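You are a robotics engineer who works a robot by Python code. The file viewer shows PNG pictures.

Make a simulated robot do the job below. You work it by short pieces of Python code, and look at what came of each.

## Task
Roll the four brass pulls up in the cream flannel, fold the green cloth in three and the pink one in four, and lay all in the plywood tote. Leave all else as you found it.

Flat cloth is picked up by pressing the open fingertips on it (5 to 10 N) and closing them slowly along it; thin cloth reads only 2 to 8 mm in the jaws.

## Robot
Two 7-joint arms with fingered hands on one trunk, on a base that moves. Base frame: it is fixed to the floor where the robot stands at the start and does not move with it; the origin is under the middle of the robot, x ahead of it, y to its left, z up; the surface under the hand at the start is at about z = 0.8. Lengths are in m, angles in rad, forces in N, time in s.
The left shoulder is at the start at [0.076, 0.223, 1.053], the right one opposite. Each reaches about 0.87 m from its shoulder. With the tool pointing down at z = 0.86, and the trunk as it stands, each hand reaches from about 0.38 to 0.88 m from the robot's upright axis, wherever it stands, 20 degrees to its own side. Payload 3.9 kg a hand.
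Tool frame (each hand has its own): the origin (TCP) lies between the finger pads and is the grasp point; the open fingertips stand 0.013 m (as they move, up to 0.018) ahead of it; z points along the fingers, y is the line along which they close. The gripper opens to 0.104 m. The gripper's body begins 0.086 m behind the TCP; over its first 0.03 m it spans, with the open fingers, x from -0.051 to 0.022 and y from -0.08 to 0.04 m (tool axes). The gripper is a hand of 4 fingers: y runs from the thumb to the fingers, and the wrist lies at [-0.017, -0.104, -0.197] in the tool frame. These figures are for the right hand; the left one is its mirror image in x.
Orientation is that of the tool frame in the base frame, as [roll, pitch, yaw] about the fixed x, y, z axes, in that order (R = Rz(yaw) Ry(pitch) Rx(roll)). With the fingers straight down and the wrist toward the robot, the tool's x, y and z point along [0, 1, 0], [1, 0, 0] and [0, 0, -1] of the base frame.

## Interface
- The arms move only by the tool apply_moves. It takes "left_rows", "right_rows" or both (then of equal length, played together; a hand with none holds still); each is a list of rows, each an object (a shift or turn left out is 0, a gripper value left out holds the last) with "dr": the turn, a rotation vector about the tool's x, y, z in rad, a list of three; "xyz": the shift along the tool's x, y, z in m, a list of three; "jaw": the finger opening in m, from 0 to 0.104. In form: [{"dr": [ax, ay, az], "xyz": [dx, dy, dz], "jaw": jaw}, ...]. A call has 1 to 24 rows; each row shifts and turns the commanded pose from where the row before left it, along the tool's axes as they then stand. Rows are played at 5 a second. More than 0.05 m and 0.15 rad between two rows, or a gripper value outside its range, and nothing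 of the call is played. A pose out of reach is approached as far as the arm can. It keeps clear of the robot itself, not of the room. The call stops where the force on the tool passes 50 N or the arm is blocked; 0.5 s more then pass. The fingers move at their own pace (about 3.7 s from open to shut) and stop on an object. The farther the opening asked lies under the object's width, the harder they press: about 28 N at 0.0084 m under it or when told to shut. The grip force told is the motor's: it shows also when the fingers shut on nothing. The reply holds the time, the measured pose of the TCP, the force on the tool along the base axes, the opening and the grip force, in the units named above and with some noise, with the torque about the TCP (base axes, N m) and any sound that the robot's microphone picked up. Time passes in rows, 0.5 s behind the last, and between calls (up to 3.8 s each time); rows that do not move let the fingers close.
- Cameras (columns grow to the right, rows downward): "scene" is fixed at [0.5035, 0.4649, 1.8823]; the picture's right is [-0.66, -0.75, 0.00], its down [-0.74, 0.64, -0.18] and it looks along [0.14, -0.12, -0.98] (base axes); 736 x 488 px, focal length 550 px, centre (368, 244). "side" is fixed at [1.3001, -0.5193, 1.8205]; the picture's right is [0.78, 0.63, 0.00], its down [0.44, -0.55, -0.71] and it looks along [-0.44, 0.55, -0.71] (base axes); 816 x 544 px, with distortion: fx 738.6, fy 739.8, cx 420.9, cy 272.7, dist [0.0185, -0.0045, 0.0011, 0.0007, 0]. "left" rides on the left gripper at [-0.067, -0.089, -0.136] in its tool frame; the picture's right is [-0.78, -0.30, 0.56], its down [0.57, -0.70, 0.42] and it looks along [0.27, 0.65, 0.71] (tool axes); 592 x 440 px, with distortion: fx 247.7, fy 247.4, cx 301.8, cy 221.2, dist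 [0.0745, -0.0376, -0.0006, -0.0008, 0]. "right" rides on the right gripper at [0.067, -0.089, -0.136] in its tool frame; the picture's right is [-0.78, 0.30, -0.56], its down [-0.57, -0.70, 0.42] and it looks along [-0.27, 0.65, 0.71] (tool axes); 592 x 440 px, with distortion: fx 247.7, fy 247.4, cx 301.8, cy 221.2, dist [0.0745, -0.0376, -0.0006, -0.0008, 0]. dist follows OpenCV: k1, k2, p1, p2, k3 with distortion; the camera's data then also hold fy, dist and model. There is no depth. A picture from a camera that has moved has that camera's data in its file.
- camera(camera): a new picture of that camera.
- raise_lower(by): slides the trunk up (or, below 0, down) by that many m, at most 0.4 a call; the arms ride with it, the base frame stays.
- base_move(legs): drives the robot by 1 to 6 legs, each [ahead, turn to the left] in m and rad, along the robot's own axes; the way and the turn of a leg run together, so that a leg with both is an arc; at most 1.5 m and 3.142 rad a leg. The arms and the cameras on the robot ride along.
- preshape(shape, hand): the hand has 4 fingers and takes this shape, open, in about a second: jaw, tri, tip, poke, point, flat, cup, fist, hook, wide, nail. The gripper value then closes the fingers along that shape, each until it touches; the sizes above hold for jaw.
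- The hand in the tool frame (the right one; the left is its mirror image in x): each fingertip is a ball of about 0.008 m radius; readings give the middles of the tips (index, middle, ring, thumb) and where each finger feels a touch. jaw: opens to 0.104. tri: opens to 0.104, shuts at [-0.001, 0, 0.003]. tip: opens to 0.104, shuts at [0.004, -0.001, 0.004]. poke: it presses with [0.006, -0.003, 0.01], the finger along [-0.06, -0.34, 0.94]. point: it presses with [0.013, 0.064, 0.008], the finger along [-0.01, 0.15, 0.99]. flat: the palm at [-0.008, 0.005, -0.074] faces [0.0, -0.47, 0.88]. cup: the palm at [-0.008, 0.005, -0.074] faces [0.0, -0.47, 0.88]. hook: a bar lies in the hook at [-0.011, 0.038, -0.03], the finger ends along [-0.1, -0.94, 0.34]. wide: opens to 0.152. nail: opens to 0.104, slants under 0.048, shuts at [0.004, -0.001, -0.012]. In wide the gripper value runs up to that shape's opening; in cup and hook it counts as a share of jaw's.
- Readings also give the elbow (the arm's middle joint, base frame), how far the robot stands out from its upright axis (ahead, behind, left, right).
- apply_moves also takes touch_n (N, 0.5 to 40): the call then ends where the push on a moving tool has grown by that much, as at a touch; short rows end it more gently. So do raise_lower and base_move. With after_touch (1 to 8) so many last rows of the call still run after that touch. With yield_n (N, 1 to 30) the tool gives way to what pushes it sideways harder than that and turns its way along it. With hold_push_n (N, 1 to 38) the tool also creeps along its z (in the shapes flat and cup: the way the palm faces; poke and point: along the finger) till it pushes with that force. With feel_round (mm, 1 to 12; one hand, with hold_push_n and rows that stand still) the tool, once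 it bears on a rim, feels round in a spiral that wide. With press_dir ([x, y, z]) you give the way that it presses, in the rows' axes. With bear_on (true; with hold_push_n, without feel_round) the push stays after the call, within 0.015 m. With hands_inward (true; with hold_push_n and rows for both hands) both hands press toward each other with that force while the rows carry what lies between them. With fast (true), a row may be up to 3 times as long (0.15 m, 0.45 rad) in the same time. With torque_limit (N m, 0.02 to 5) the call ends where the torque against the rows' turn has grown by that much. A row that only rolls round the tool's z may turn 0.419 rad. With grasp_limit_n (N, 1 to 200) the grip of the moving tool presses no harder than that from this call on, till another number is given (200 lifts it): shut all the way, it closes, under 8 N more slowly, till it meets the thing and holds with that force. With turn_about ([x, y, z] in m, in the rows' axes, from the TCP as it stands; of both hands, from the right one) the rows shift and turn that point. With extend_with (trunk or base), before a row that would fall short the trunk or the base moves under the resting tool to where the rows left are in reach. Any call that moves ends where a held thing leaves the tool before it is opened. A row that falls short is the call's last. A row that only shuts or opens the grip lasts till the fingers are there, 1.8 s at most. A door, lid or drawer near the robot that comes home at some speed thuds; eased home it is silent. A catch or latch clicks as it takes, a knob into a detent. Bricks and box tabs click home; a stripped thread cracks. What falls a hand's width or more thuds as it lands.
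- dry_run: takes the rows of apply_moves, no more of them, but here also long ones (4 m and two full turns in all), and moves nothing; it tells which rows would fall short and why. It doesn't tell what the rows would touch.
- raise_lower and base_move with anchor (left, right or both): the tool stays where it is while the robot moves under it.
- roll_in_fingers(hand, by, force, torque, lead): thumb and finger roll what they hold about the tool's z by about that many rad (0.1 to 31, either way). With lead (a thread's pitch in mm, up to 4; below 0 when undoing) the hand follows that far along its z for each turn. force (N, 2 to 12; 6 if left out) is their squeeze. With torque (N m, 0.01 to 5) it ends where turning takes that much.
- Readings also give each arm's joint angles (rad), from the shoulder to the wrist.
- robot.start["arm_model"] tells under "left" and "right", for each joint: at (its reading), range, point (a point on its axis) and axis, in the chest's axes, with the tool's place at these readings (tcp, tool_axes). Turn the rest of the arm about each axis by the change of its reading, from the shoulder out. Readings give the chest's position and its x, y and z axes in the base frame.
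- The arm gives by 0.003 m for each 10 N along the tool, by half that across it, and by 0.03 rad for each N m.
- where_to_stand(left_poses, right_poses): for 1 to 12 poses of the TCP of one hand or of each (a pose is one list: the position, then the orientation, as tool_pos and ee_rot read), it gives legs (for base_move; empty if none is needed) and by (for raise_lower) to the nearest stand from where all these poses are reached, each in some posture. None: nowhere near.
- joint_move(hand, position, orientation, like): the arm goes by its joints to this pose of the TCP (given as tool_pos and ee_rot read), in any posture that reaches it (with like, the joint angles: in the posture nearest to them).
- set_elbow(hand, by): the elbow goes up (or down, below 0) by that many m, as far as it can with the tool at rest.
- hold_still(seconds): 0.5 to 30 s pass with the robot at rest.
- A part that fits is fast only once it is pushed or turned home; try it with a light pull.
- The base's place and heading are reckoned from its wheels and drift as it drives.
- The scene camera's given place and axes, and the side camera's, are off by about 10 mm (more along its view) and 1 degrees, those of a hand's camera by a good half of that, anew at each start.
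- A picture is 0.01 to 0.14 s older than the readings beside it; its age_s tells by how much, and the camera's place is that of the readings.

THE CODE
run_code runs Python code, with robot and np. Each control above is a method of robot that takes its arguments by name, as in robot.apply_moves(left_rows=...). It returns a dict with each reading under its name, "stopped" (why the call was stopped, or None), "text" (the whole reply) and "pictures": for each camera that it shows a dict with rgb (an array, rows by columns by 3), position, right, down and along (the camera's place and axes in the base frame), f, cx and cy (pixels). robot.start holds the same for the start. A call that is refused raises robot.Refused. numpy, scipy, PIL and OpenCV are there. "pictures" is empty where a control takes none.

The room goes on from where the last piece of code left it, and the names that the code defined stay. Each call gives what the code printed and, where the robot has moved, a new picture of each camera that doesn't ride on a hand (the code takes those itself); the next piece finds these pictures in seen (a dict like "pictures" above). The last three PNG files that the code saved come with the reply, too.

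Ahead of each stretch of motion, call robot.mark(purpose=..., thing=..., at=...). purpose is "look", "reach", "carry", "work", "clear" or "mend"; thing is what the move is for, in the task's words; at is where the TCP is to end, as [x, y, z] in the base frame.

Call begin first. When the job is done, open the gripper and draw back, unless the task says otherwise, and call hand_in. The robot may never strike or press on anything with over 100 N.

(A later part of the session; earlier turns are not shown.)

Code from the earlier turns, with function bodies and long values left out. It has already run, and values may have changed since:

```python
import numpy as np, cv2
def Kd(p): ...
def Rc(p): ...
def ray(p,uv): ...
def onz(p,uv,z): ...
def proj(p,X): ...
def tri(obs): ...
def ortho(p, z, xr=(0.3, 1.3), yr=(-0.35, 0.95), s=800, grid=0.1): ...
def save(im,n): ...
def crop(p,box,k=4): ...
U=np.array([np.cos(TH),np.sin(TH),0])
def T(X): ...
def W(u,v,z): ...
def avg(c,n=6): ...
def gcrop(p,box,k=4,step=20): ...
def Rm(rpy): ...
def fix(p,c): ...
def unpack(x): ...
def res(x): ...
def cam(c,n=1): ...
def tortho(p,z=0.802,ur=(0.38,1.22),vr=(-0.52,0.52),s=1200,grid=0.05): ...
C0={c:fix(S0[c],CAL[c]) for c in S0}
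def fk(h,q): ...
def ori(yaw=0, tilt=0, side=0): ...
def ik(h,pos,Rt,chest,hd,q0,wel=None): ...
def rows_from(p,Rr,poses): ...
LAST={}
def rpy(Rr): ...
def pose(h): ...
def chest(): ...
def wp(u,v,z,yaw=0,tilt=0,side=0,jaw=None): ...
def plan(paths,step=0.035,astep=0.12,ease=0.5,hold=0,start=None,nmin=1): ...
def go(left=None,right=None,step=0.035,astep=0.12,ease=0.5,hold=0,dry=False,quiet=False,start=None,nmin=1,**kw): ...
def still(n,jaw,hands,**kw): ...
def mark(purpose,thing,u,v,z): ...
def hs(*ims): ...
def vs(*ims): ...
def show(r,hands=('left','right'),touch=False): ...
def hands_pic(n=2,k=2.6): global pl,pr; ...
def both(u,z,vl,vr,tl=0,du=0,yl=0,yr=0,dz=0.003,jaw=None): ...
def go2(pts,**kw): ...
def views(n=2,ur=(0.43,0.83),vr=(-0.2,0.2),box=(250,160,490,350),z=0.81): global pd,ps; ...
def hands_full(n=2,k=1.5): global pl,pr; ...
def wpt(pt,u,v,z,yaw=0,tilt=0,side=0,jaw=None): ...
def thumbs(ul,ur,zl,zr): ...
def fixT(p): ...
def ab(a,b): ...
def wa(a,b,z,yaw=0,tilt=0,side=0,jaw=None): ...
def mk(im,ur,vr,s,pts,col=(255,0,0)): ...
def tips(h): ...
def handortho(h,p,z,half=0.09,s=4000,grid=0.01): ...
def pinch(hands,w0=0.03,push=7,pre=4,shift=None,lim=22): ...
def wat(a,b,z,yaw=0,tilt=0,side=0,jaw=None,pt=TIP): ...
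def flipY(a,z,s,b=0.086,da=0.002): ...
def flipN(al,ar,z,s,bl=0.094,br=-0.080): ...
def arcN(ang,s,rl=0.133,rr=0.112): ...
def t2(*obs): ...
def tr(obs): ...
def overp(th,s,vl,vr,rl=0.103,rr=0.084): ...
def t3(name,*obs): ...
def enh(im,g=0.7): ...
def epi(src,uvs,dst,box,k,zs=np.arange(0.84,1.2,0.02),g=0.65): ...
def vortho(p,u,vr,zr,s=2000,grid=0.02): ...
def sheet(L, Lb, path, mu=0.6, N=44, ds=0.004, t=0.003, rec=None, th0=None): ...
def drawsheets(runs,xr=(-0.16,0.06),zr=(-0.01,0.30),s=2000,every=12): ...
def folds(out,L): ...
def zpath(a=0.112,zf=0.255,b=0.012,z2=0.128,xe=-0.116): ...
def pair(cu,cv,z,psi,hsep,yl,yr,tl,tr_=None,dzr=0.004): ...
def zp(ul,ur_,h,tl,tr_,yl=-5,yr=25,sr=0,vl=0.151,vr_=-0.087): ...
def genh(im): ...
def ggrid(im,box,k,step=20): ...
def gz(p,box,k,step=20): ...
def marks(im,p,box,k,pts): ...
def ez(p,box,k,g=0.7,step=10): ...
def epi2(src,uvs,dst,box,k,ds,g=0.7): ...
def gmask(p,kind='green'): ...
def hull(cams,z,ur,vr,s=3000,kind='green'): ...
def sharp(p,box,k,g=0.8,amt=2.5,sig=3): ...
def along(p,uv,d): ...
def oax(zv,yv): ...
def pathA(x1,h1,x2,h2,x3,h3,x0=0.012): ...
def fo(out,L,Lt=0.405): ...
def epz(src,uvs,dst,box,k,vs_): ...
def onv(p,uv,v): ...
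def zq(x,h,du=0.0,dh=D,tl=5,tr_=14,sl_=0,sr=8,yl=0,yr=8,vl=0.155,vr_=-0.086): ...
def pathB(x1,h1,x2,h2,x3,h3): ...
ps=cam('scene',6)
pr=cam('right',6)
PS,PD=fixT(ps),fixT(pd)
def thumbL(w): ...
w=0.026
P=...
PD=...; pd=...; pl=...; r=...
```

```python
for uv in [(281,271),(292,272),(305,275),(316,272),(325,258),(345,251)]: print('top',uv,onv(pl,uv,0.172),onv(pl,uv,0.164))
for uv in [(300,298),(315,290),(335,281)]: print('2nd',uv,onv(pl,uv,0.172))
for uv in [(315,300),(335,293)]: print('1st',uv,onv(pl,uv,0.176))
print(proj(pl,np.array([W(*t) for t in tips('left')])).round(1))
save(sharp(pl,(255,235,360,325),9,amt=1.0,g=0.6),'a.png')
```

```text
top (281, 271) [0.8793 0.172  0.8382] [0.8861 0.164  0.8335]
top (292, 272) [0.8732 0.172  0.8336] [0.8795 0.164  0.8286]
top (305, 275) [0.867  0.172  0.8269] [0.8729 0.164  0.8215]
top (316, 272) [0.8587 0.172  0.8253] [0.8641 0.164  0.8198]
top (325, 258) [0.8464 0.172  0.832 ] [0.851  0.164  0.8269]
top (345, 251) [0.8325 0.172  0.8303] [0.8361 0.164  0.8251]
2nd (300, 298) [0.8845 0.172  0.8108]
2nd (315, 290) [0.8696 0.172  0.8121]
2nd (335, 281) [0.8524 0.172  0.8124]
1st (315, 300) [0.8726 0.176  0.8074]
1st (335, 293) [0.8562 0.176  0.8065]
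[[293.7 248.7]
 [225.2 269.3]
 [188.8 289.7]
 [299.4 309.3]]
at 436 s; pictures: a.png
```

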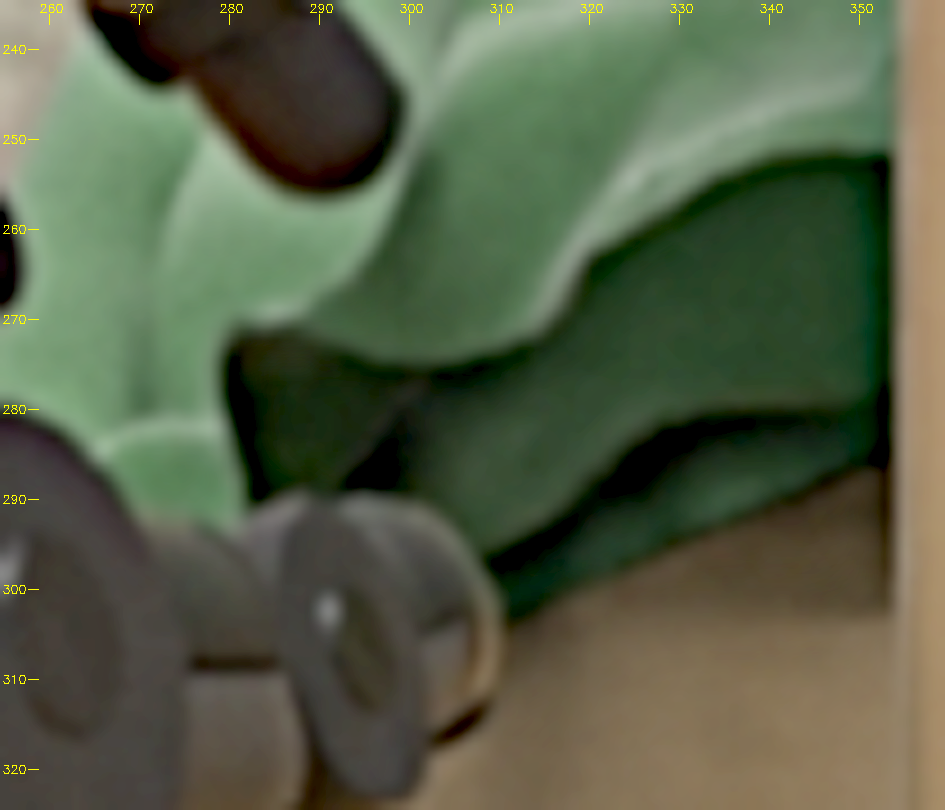

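```python
mark('reach','green cloth',0.88,0.15,0.83)
P=[wpt(thumbL(0.036),0.877,0.18,0.8205,-78,29,0,0.036),wpt(thumbL(0.036),0.879,0.156,0.8205,-78,29,0,0.036)]
r=go(left=P,step=0.008,nmin=5)
pl0=cam('left',2)
P=[wpt(thumbL(w_),0.879,0.156,0.8205+dz,-78,29,0,w_) for w_,dz in ((0.024,0.002),(0.013,0.004),(0.0,0.006))]
r=go(left=P,step=0.004,nmin=6,hold=2,grasp_limit_n=10)
pl=cam('left',3); pd=cam('side',3); PD=fixT(pd)
save(hs(ez(pl0,(230,200,380,350),4,0.7,20),ez(pl,(230,200,380,350),4,0.7,20),ez(pd,(480,200,560,280),7.5)),'a.png')
```

```text
t=437.3 stop=
  left T [0.8834 0.1336 0.8355] F [ 0.5 -0.2 -0.4] w 0.0344 gf 0.2 elb [0.52 0.25 1.02] touch None
t=439.3 stop=
  left T [0.88   0.1512 0.8329] F [ 0.5 -0.3 -0.3] w 0.0 gf 7.5 elb [0.52 0.25 1.03] touch None
at 439 s; pictures: scene, side, a.png
```

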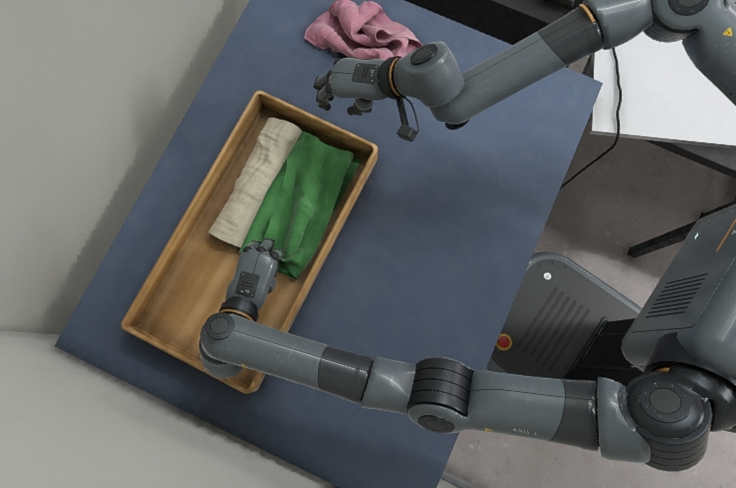

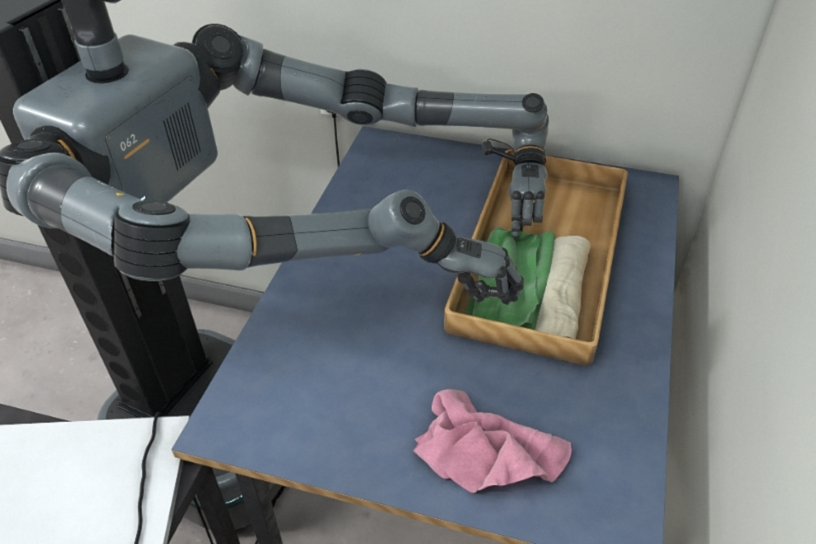

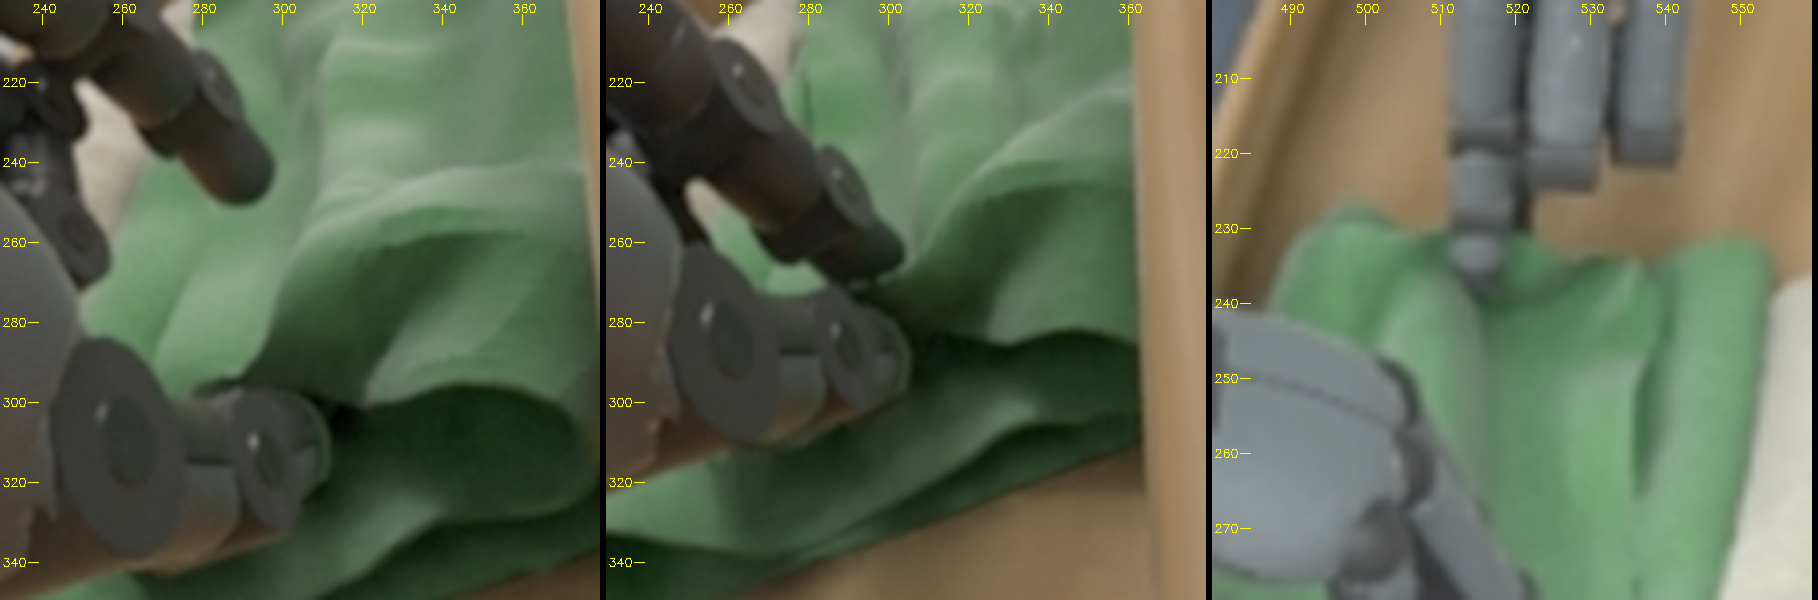

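```python
mark('work','green cloth',0.905,0.163,0.838)
r=go(left=[wp(0.886,0.158,0.843,-78,29,0),wp(0.897,0.164,0.846,-78,29,0)],step=0.006)
pl=cam('left',3); pd=cam('side',3); ps=cam('scene',3); PD=fixT(pd); PS=fixT(ps)
save(hs(ez(pl,(200,180,400,380),3,0.7,20),ez(pd,(480,200,560,280),7.5),ez(ps,(230,200,320,290),6.66)),'a.png')
```

```text
t=440.4 stop=
  left T [0.8829 0.1556 0.8412] F [ 0.6 -0.2 -0.3] w 0.0 gf 10.0 elb [0.53 0.24 1.05] touch None
   > left hand out of reach, approached as far as the arm can : row 3 (row 3: the arm is stretched; short by 0.004 m and 0.0 rad)
at 440 s; pictures: scene, side, a.png
```

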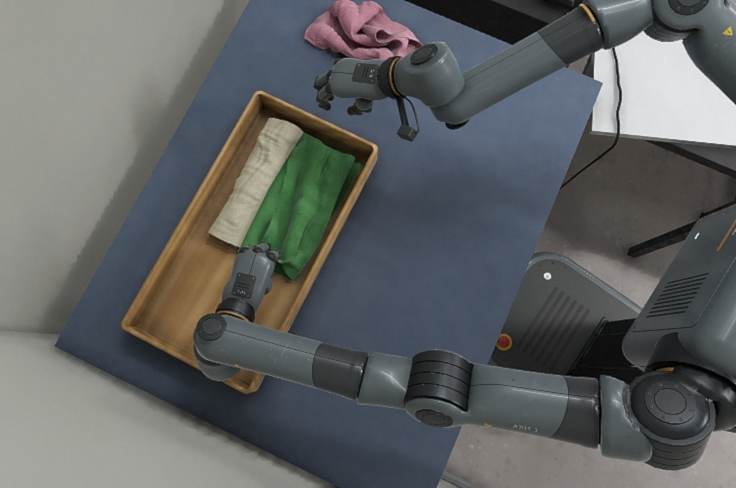

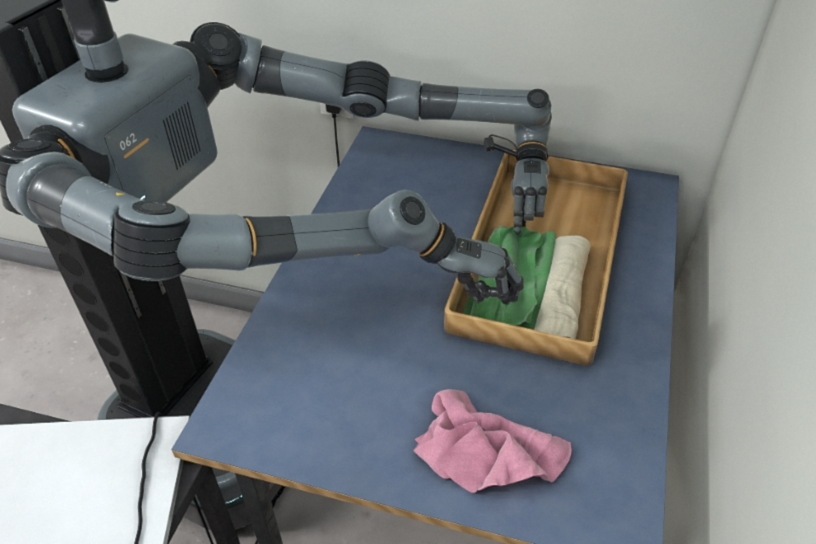

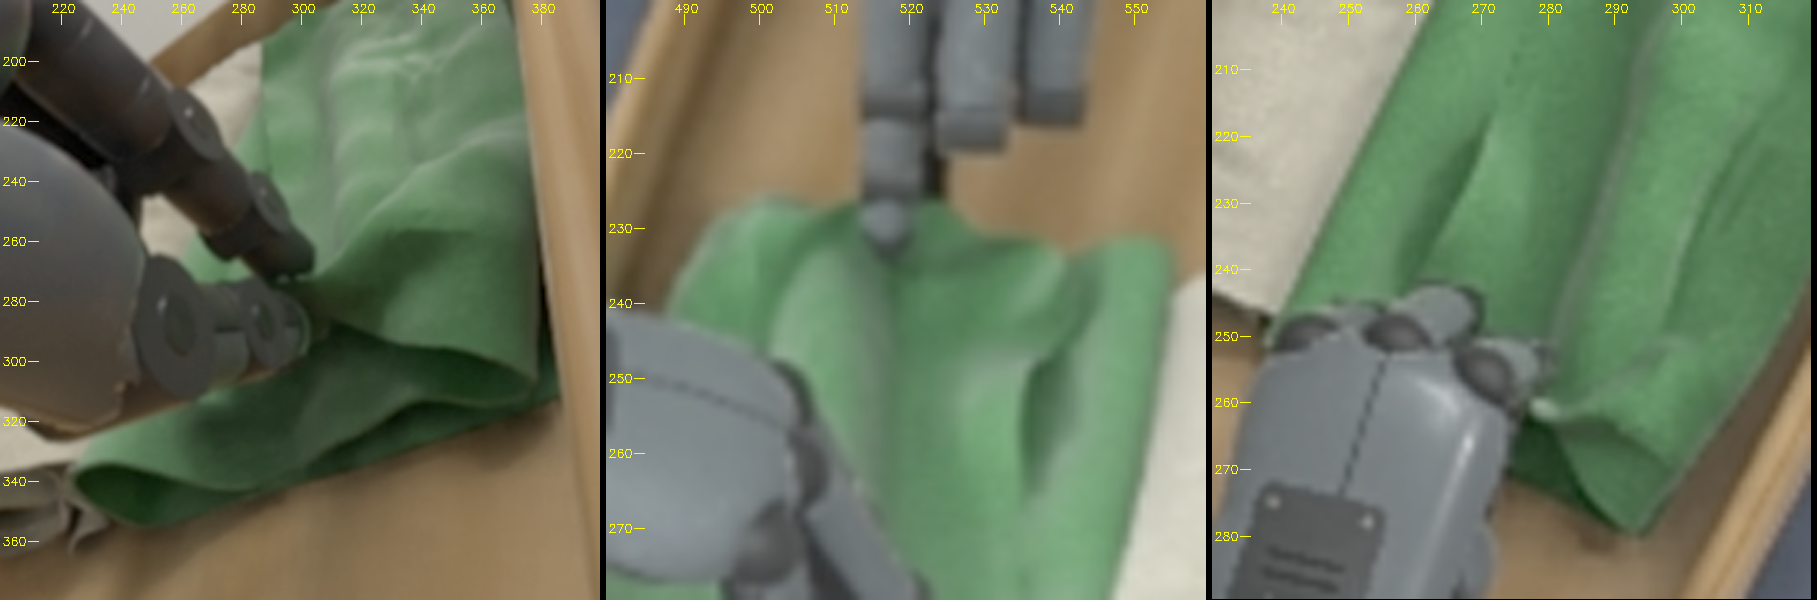

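```python
P=[wp(0.894,0.162,0.847,-68,29,0),wp(0.906,0.165,0.842,-62,29,0),wp(0.909,0.166,0.835,-60,29,0)]
r=go(left=P,dry=True)
if 'every row' in r['text']:
    r=go(left=P,step=0.006)
    pl=cam('left',3); pd=cam('side',3); ps=cam('scene',3); PD=fixT(pd); PS=fixT(ps)
    save(hs(ez(pl,(200,180,400,380),3,0.7,20),ez(pd,(480,200,560,280),7.5),tortho(PS,0.82,(0.78,1.0),(-0.12,0.22),2000,0.02)),'a.png')
```

```text
DRY 4 rows: every row is in reach
left fingertips at the last pose, as now bent (base frame): [[0.775, 0.496, 0.834], [0.758, 0.531, 0.883], [0.764, 0.55, 0.887], [0.77, 0.51, 0.828]]
t=442.3 stop=
  left T [0.9093 0.1661 0.8357] F [-0.1  0.  -0.5] w 0.0 gf 10.8 elb [0.48 0.27 0.97] touch None
at 442 s; pictures: scene, side, a.png
```

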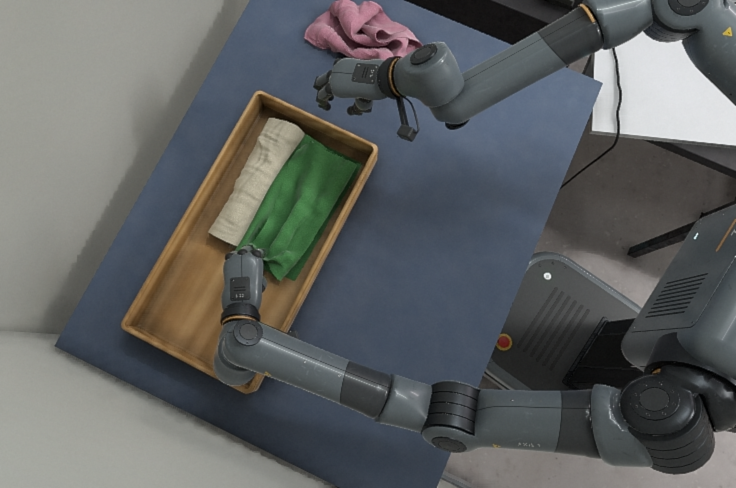

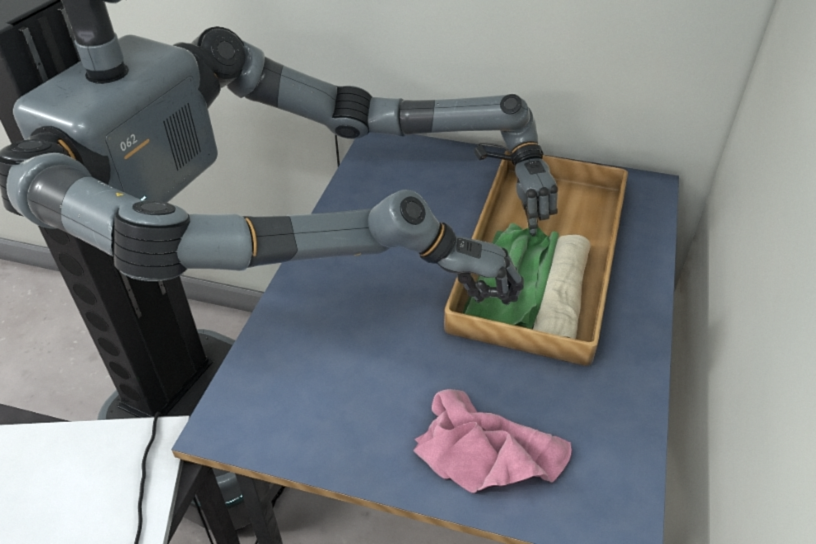

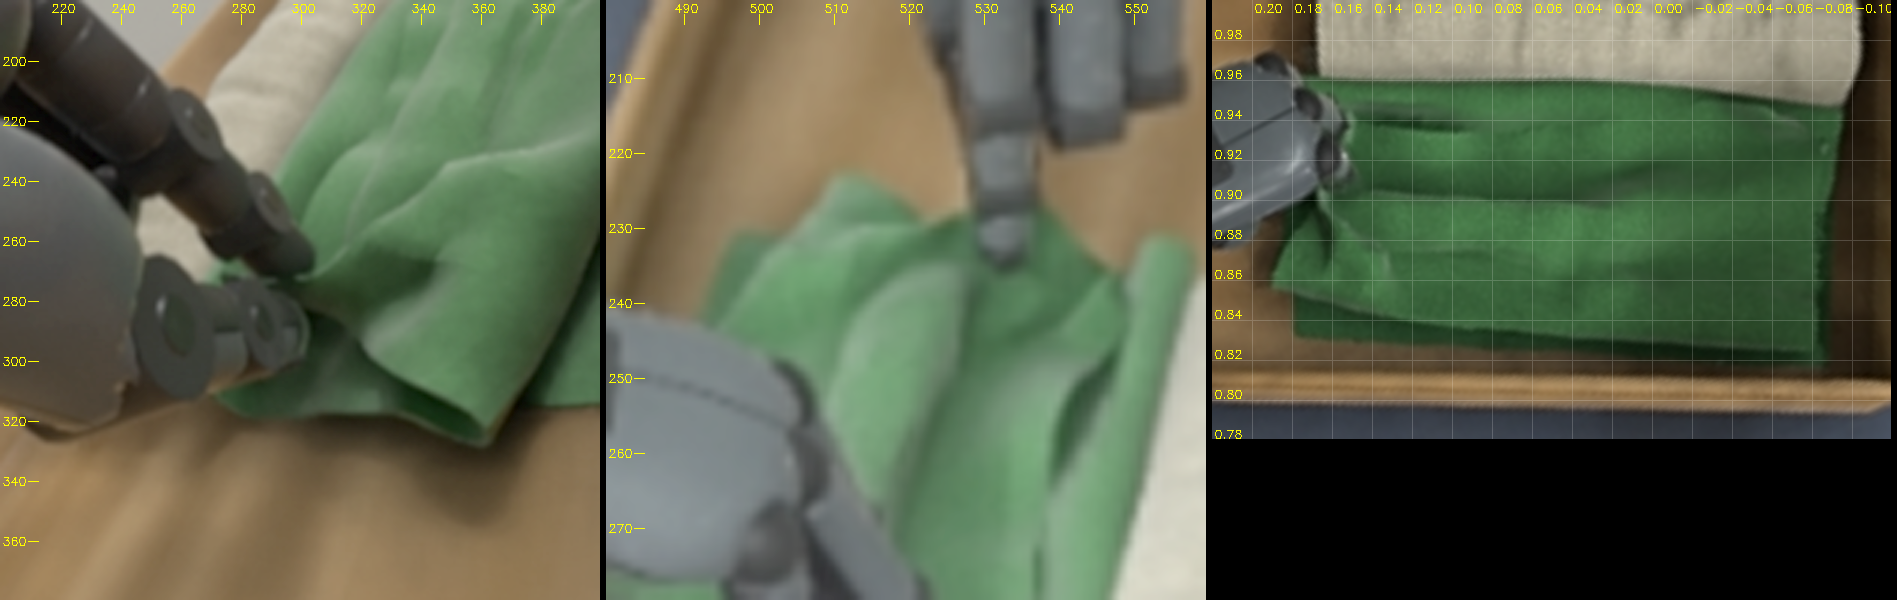

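```python
mark('clear','green cloth',0.86,0.21,0.92)
r=go(left=[wp(0.905,0.160,0.831,-60,29,0)],step=0.006)
r=still(4,0.018,('left',))
r=go(left=[wp(0.897,0.178,0.836,-60,29,0,0.022),wp(0.885,0.198,0.86,-52,24,0,0.026),wp(0.85,0.21,0.925,-25,12,0,0.03)],step=0.016)
ps=cam('scene',3); pd=cam('side',4); pl=cam('left',4); pr=cam('right',4); PS,PD=fixT(ps),fixT(pd)
save(hs(ez(pl,(150,100,592,440),1.9,0.75,40),ez(pr,(0,100,442,440),1.9,0.75,40)),'a.png')
save(hs(tortho(PS,0.82,(0.76,1.08),(-0.16,0.24),2000,0.02),ez(pd,(440,170,620,350),3.55,0.8,20)),'b.png')
```

```text
t=442.9 stop=
  left T [0.905  0.1599 0.8312] F [-0.1  0.5 -0.4] w 0.0 gf 10.5 elb [0.48 0.27 0.96] touch None
t=444.5 stop=
  left T [0.9052 0.1599 0.8308] F [ 0.   0.4 -0.6] w 0.0185 gf 0.1 elb [0.48 0.27 0.96] touch None
t=446.9 stop=
  left T [0.8499 0.2103 0.9247] F [-0.4  0.5 -0.4] w 0.0296 gf 0.0 elb [0.41 0.34 0.95] touch None
at 447 s; pictures: scene, side, a.png, b.png
```

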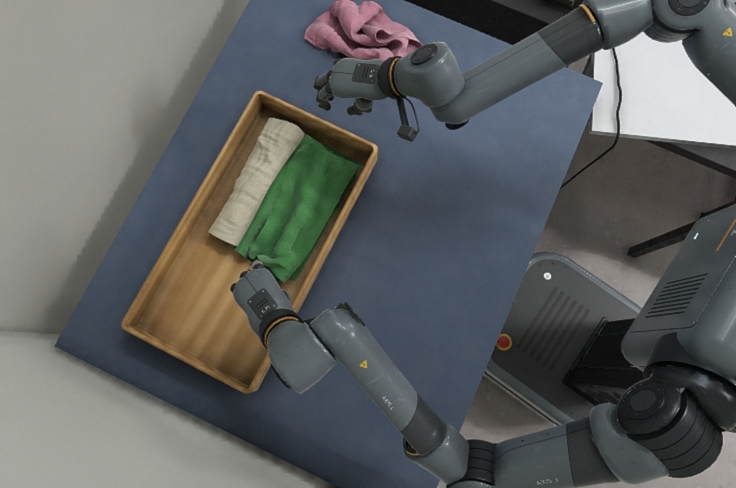

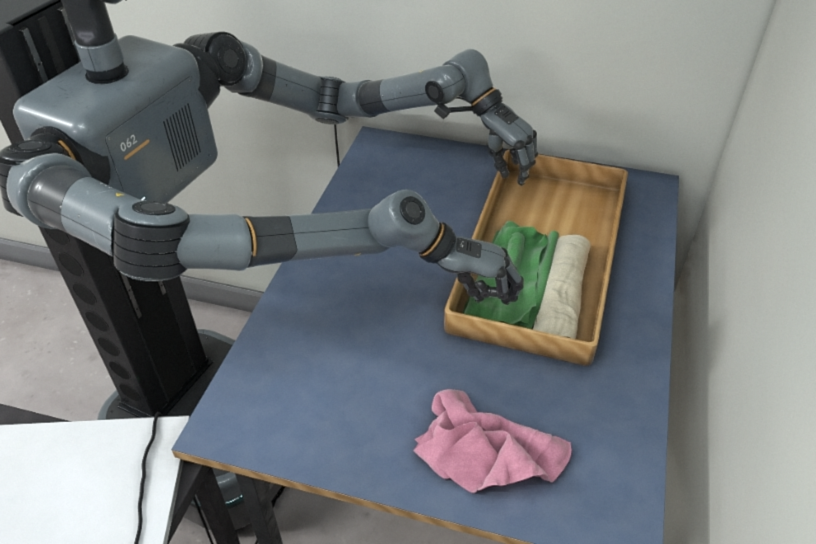

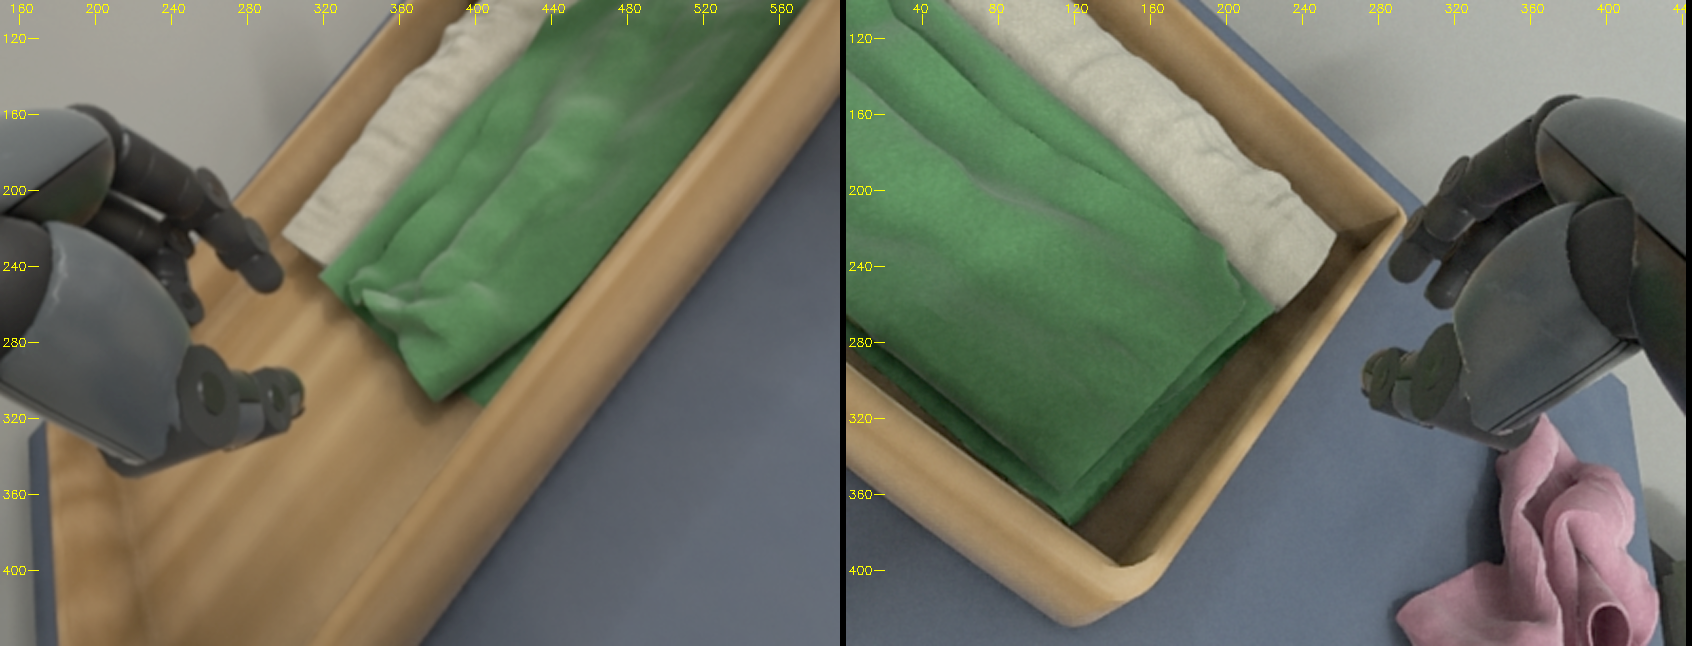

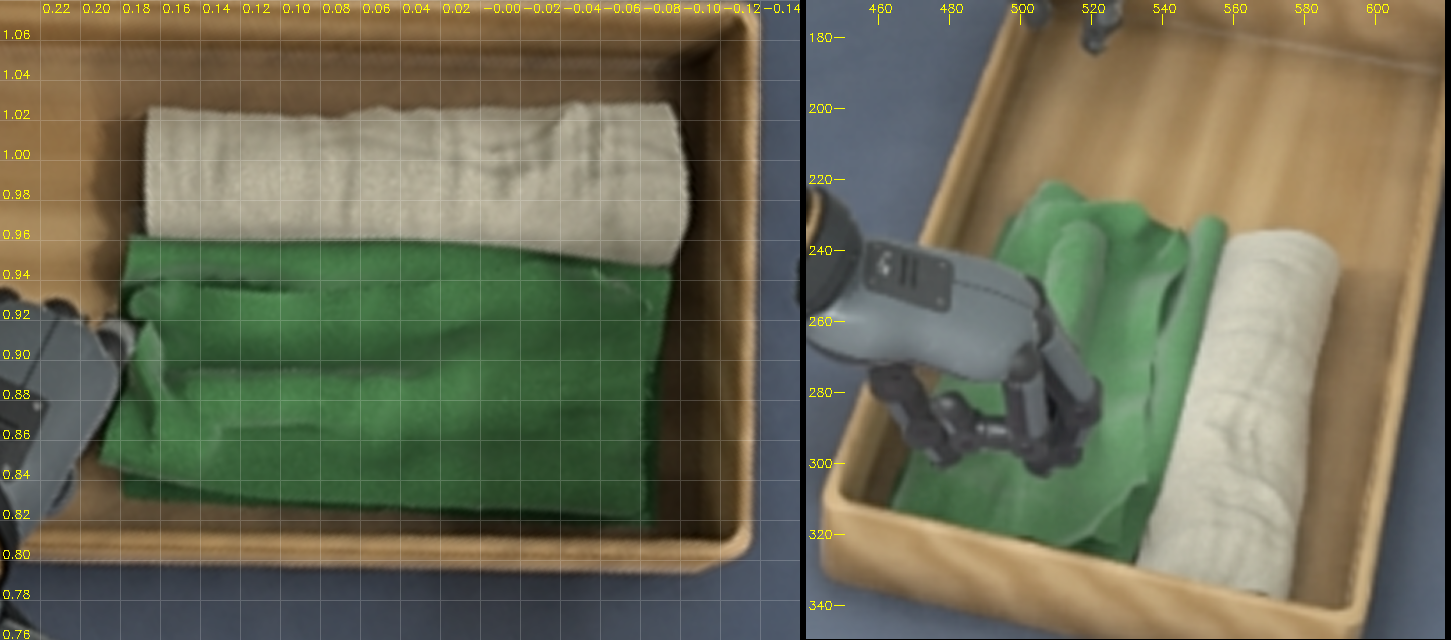

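```python
ps=cam('scene',6); pd=cam('side',6); pl=cam('left',4); pr=cam('right',6); PS,PD=fixT(ps),fixT(pd)
save(hs(enh(tortho(PS,0.03,(-0.2,0.8),(-0.8,0.5),700,0.1),0.6),enh(tortho(PD,0.03,(-0.2,0.8),(-0.8,0.5),700,0.1),0.6)),'a.png')
save(hs(sharp(ps,(295,0,435,100),6,amt=1.0),sharp(pd,(405,380,580,500),5,amt=1.0)),'b.png')
save(hs(ez(pr,(240,280,460,440),4,0.8,20),enh(crop(pl,(0,0,592,440),1.45),0.7)),'c.png')
print(LAST['robot x, y, heading'],T(np.array([0.15,0.016,0])),np.arctan2(U[1],U[0]))
```

```text
[0.15, 0.0156, 0.212] [ 0.1446 -0.0431  0.    ] 0.3961897402027128
at 447 s; pictures: a.png, b.png, c.png
```

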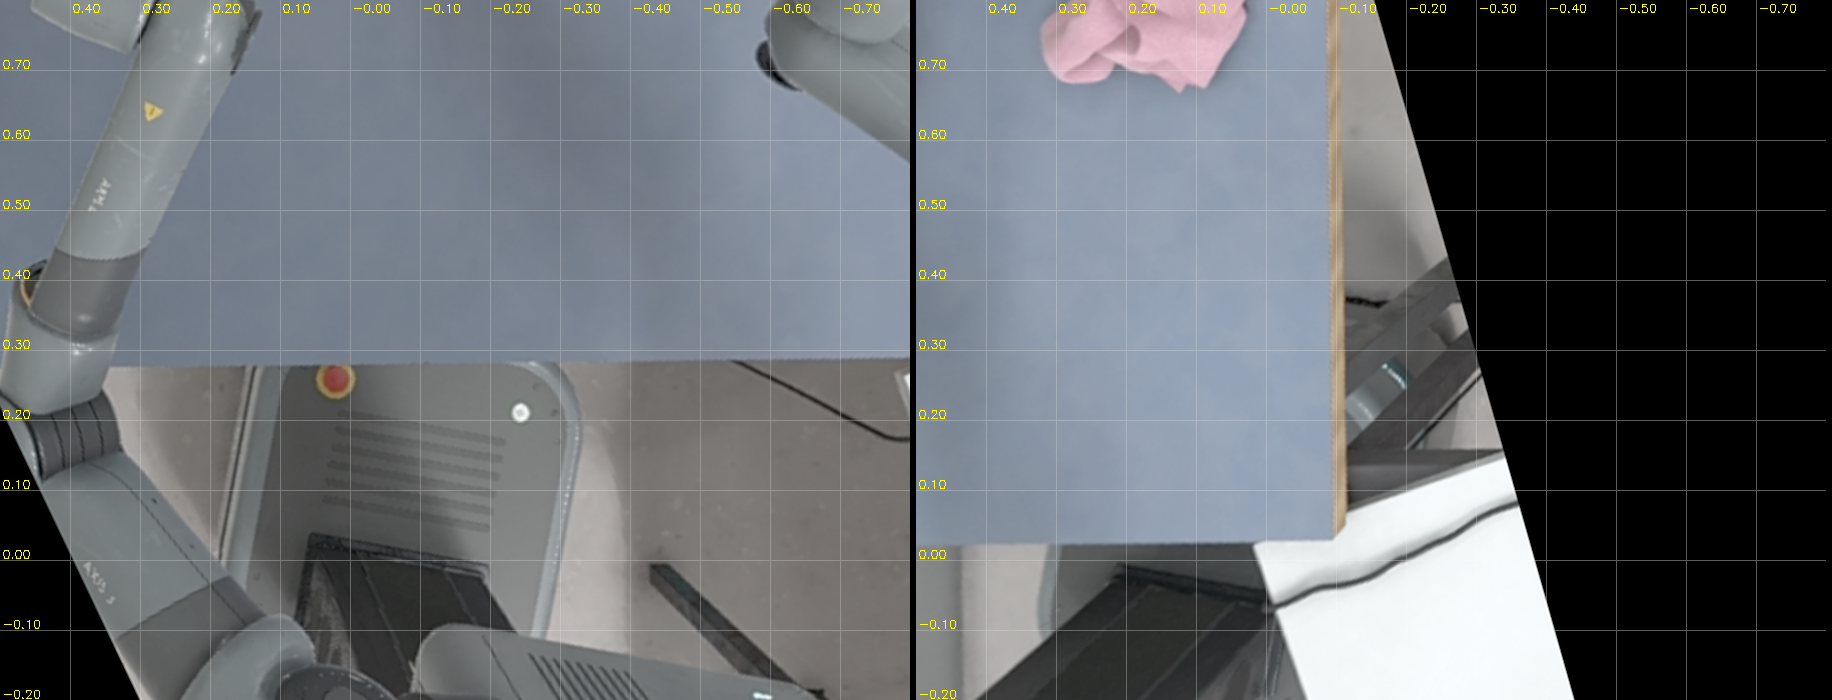

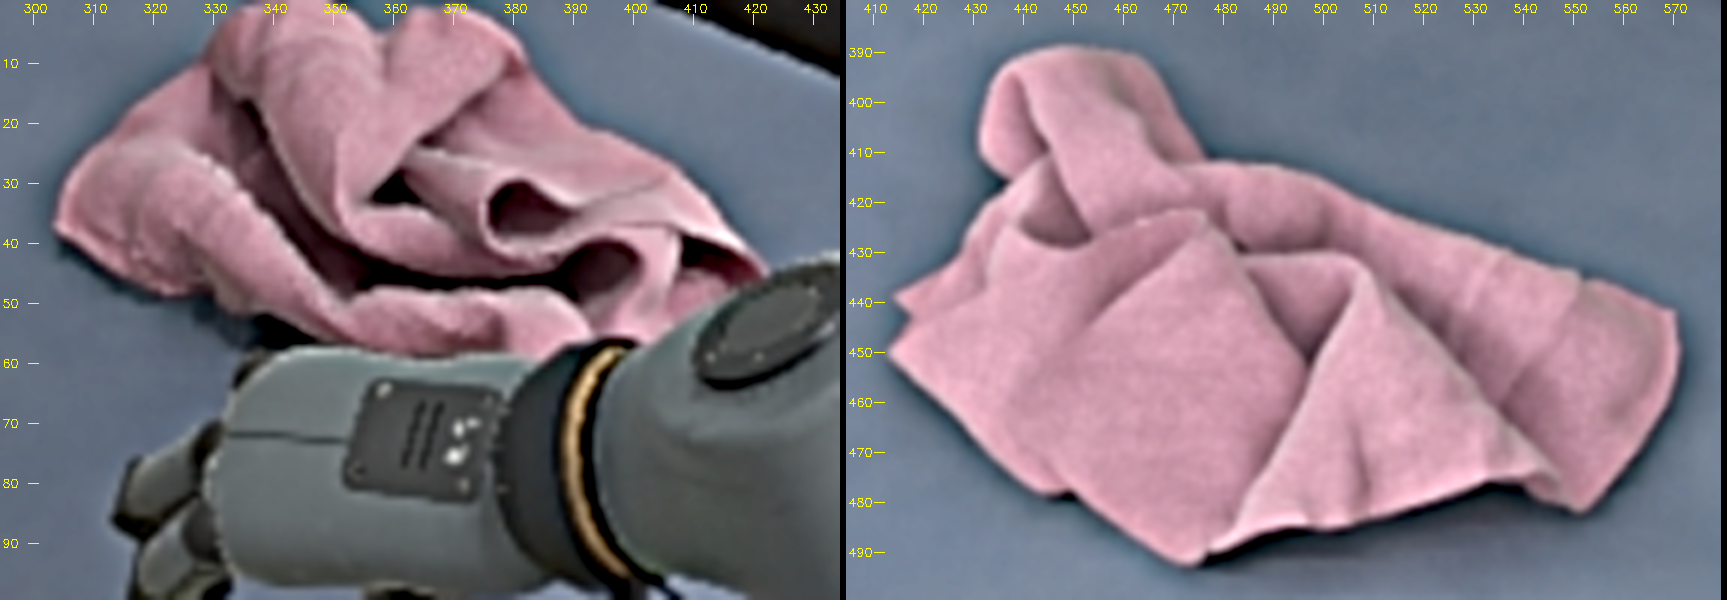

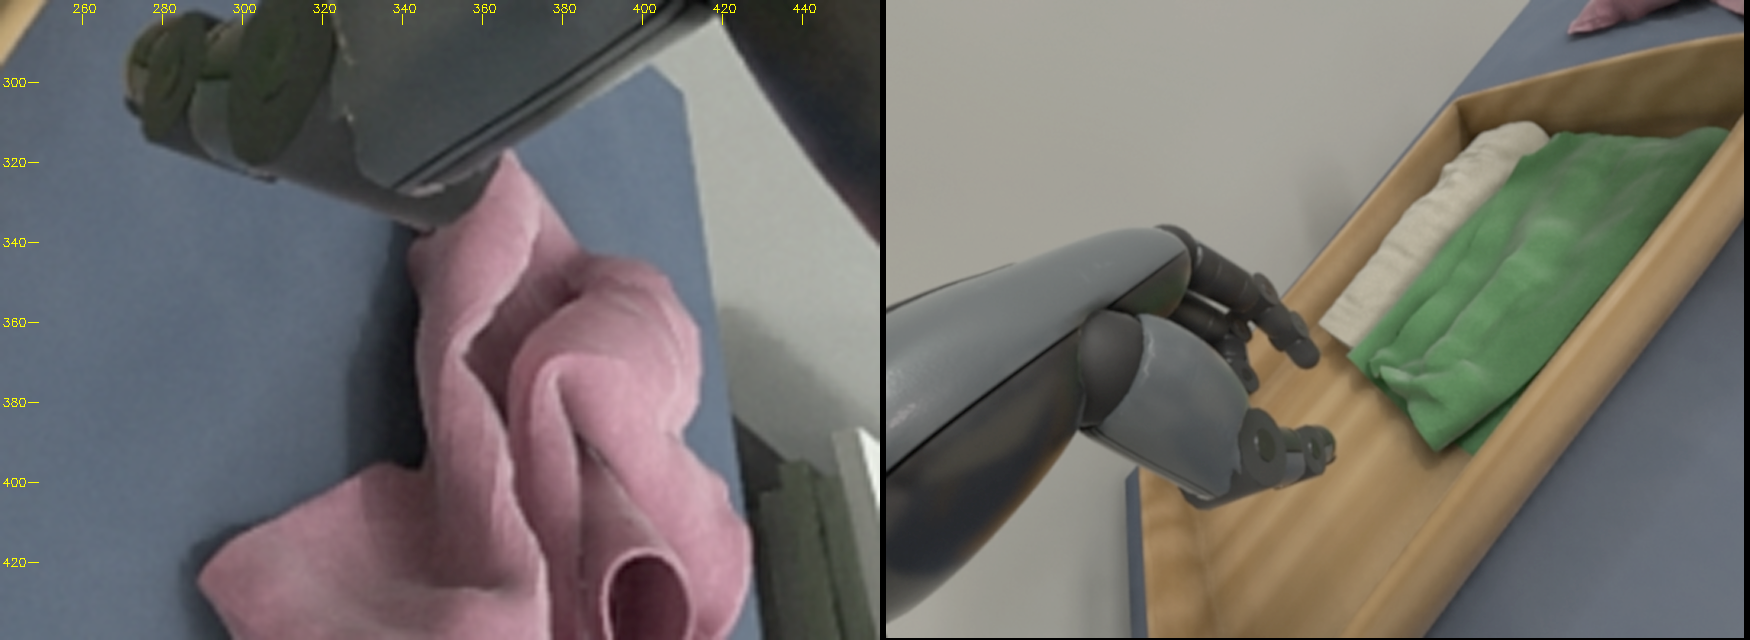

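```python
print(type(C0),C0.keys() if isinstance(C0,dict) else len(C0))
c0s=C0['scene']; c0d=C0['side']
save(hs(sharp(c0s,(295,0,435,105),7,amt=1.2),sharp(pd,(405,380,500,470),8.16,amt=1.5)),'a.png')
save(hs(sharp(pr,(275,380,385,440),9,amt=1.5),sharp(pl,(450,0,592,60),5,amt=1.2)),'b.png')
```

```text
<class 'dict'> dict_keys(['scene', 'side', 'left', 'right'])
at 447 s; pictures: a.png, b.png
```

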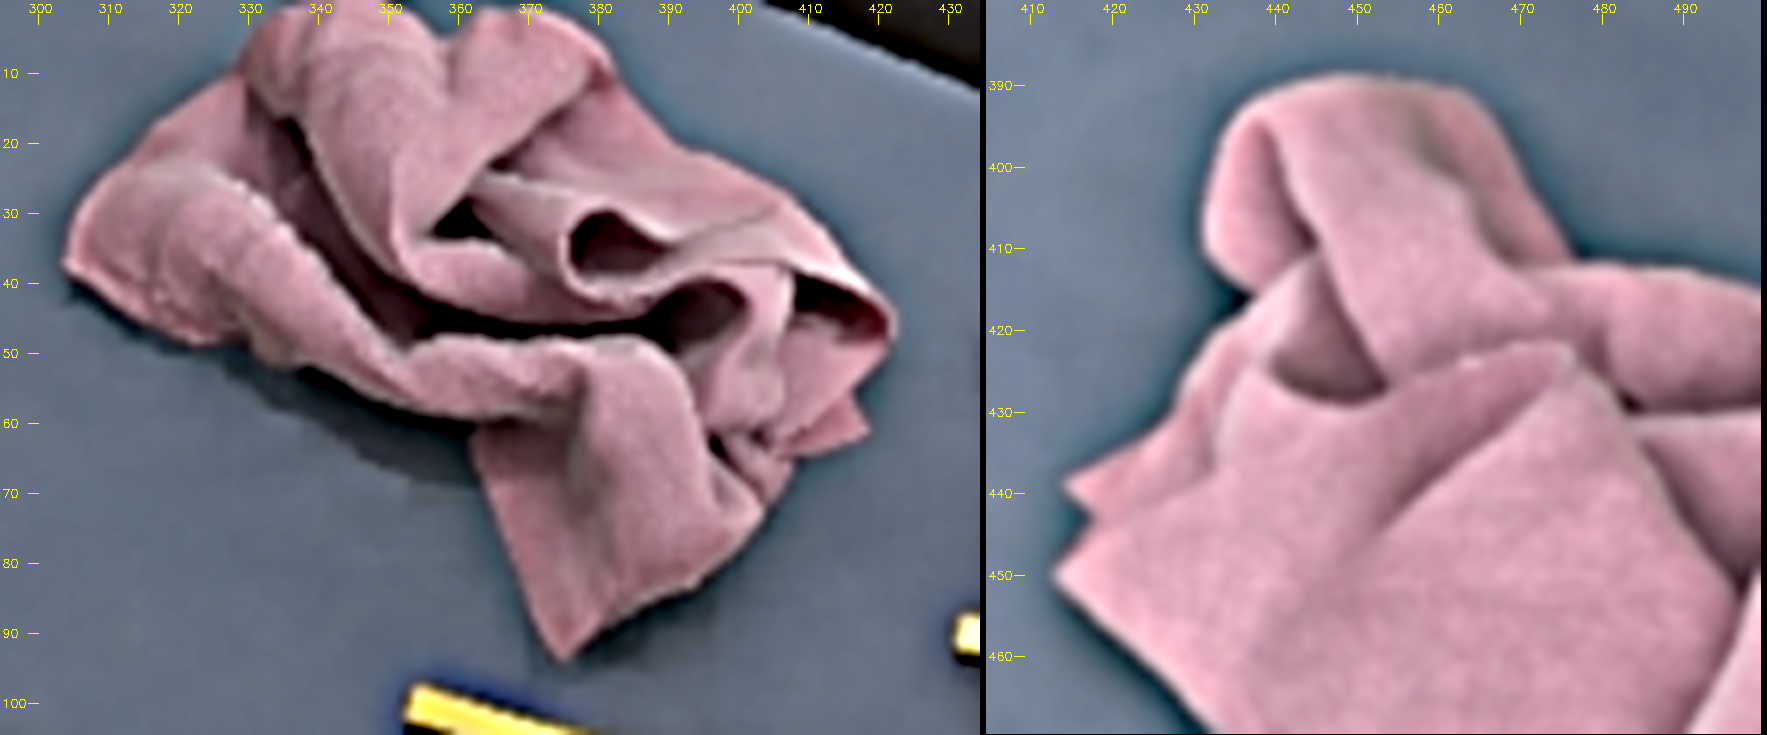

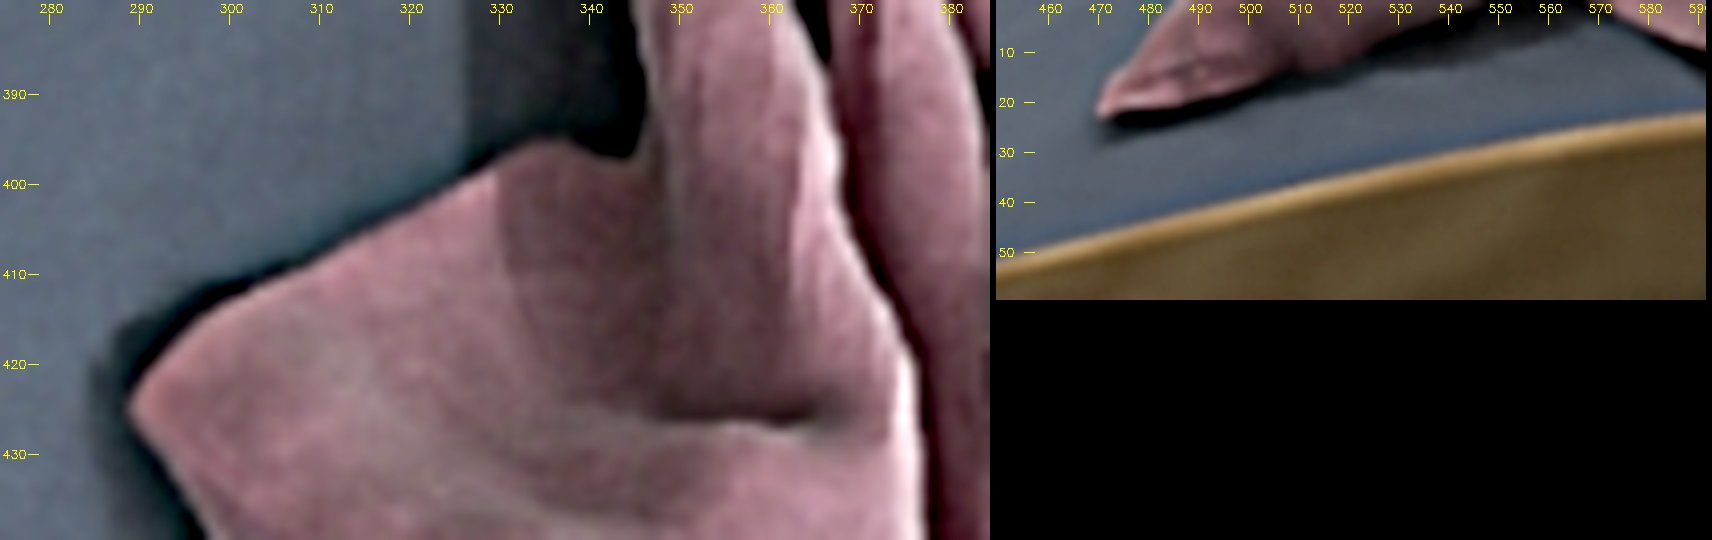

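```python
mark('reach','pink cloth',0.80,-0.26,0.90)
r=go(right=[wp(0.84,-0.19,0.935,5,13,0,0.03),wp(0.80,-0.245,0.905,0,12,0,0.032)],step=0.025)
ps=cam('scene',4); pd=cam('side',4); pr=cam('right',8); PS,PD=fixT(ps),fixT(pd)
save(sharp(pr,(180,120,480,440),3.2,amt=1.0),'a.png')
```

```text
t=448.8 stop=
  right T [ 0.8004 -0.2456  0.9044] F [-0.7  0.7 -0.2] w 0.0329 gf 0.0 elb [ 0.4  -0.48  1.17] touch None
at 449 s; pictures: scene, side, a.png
```

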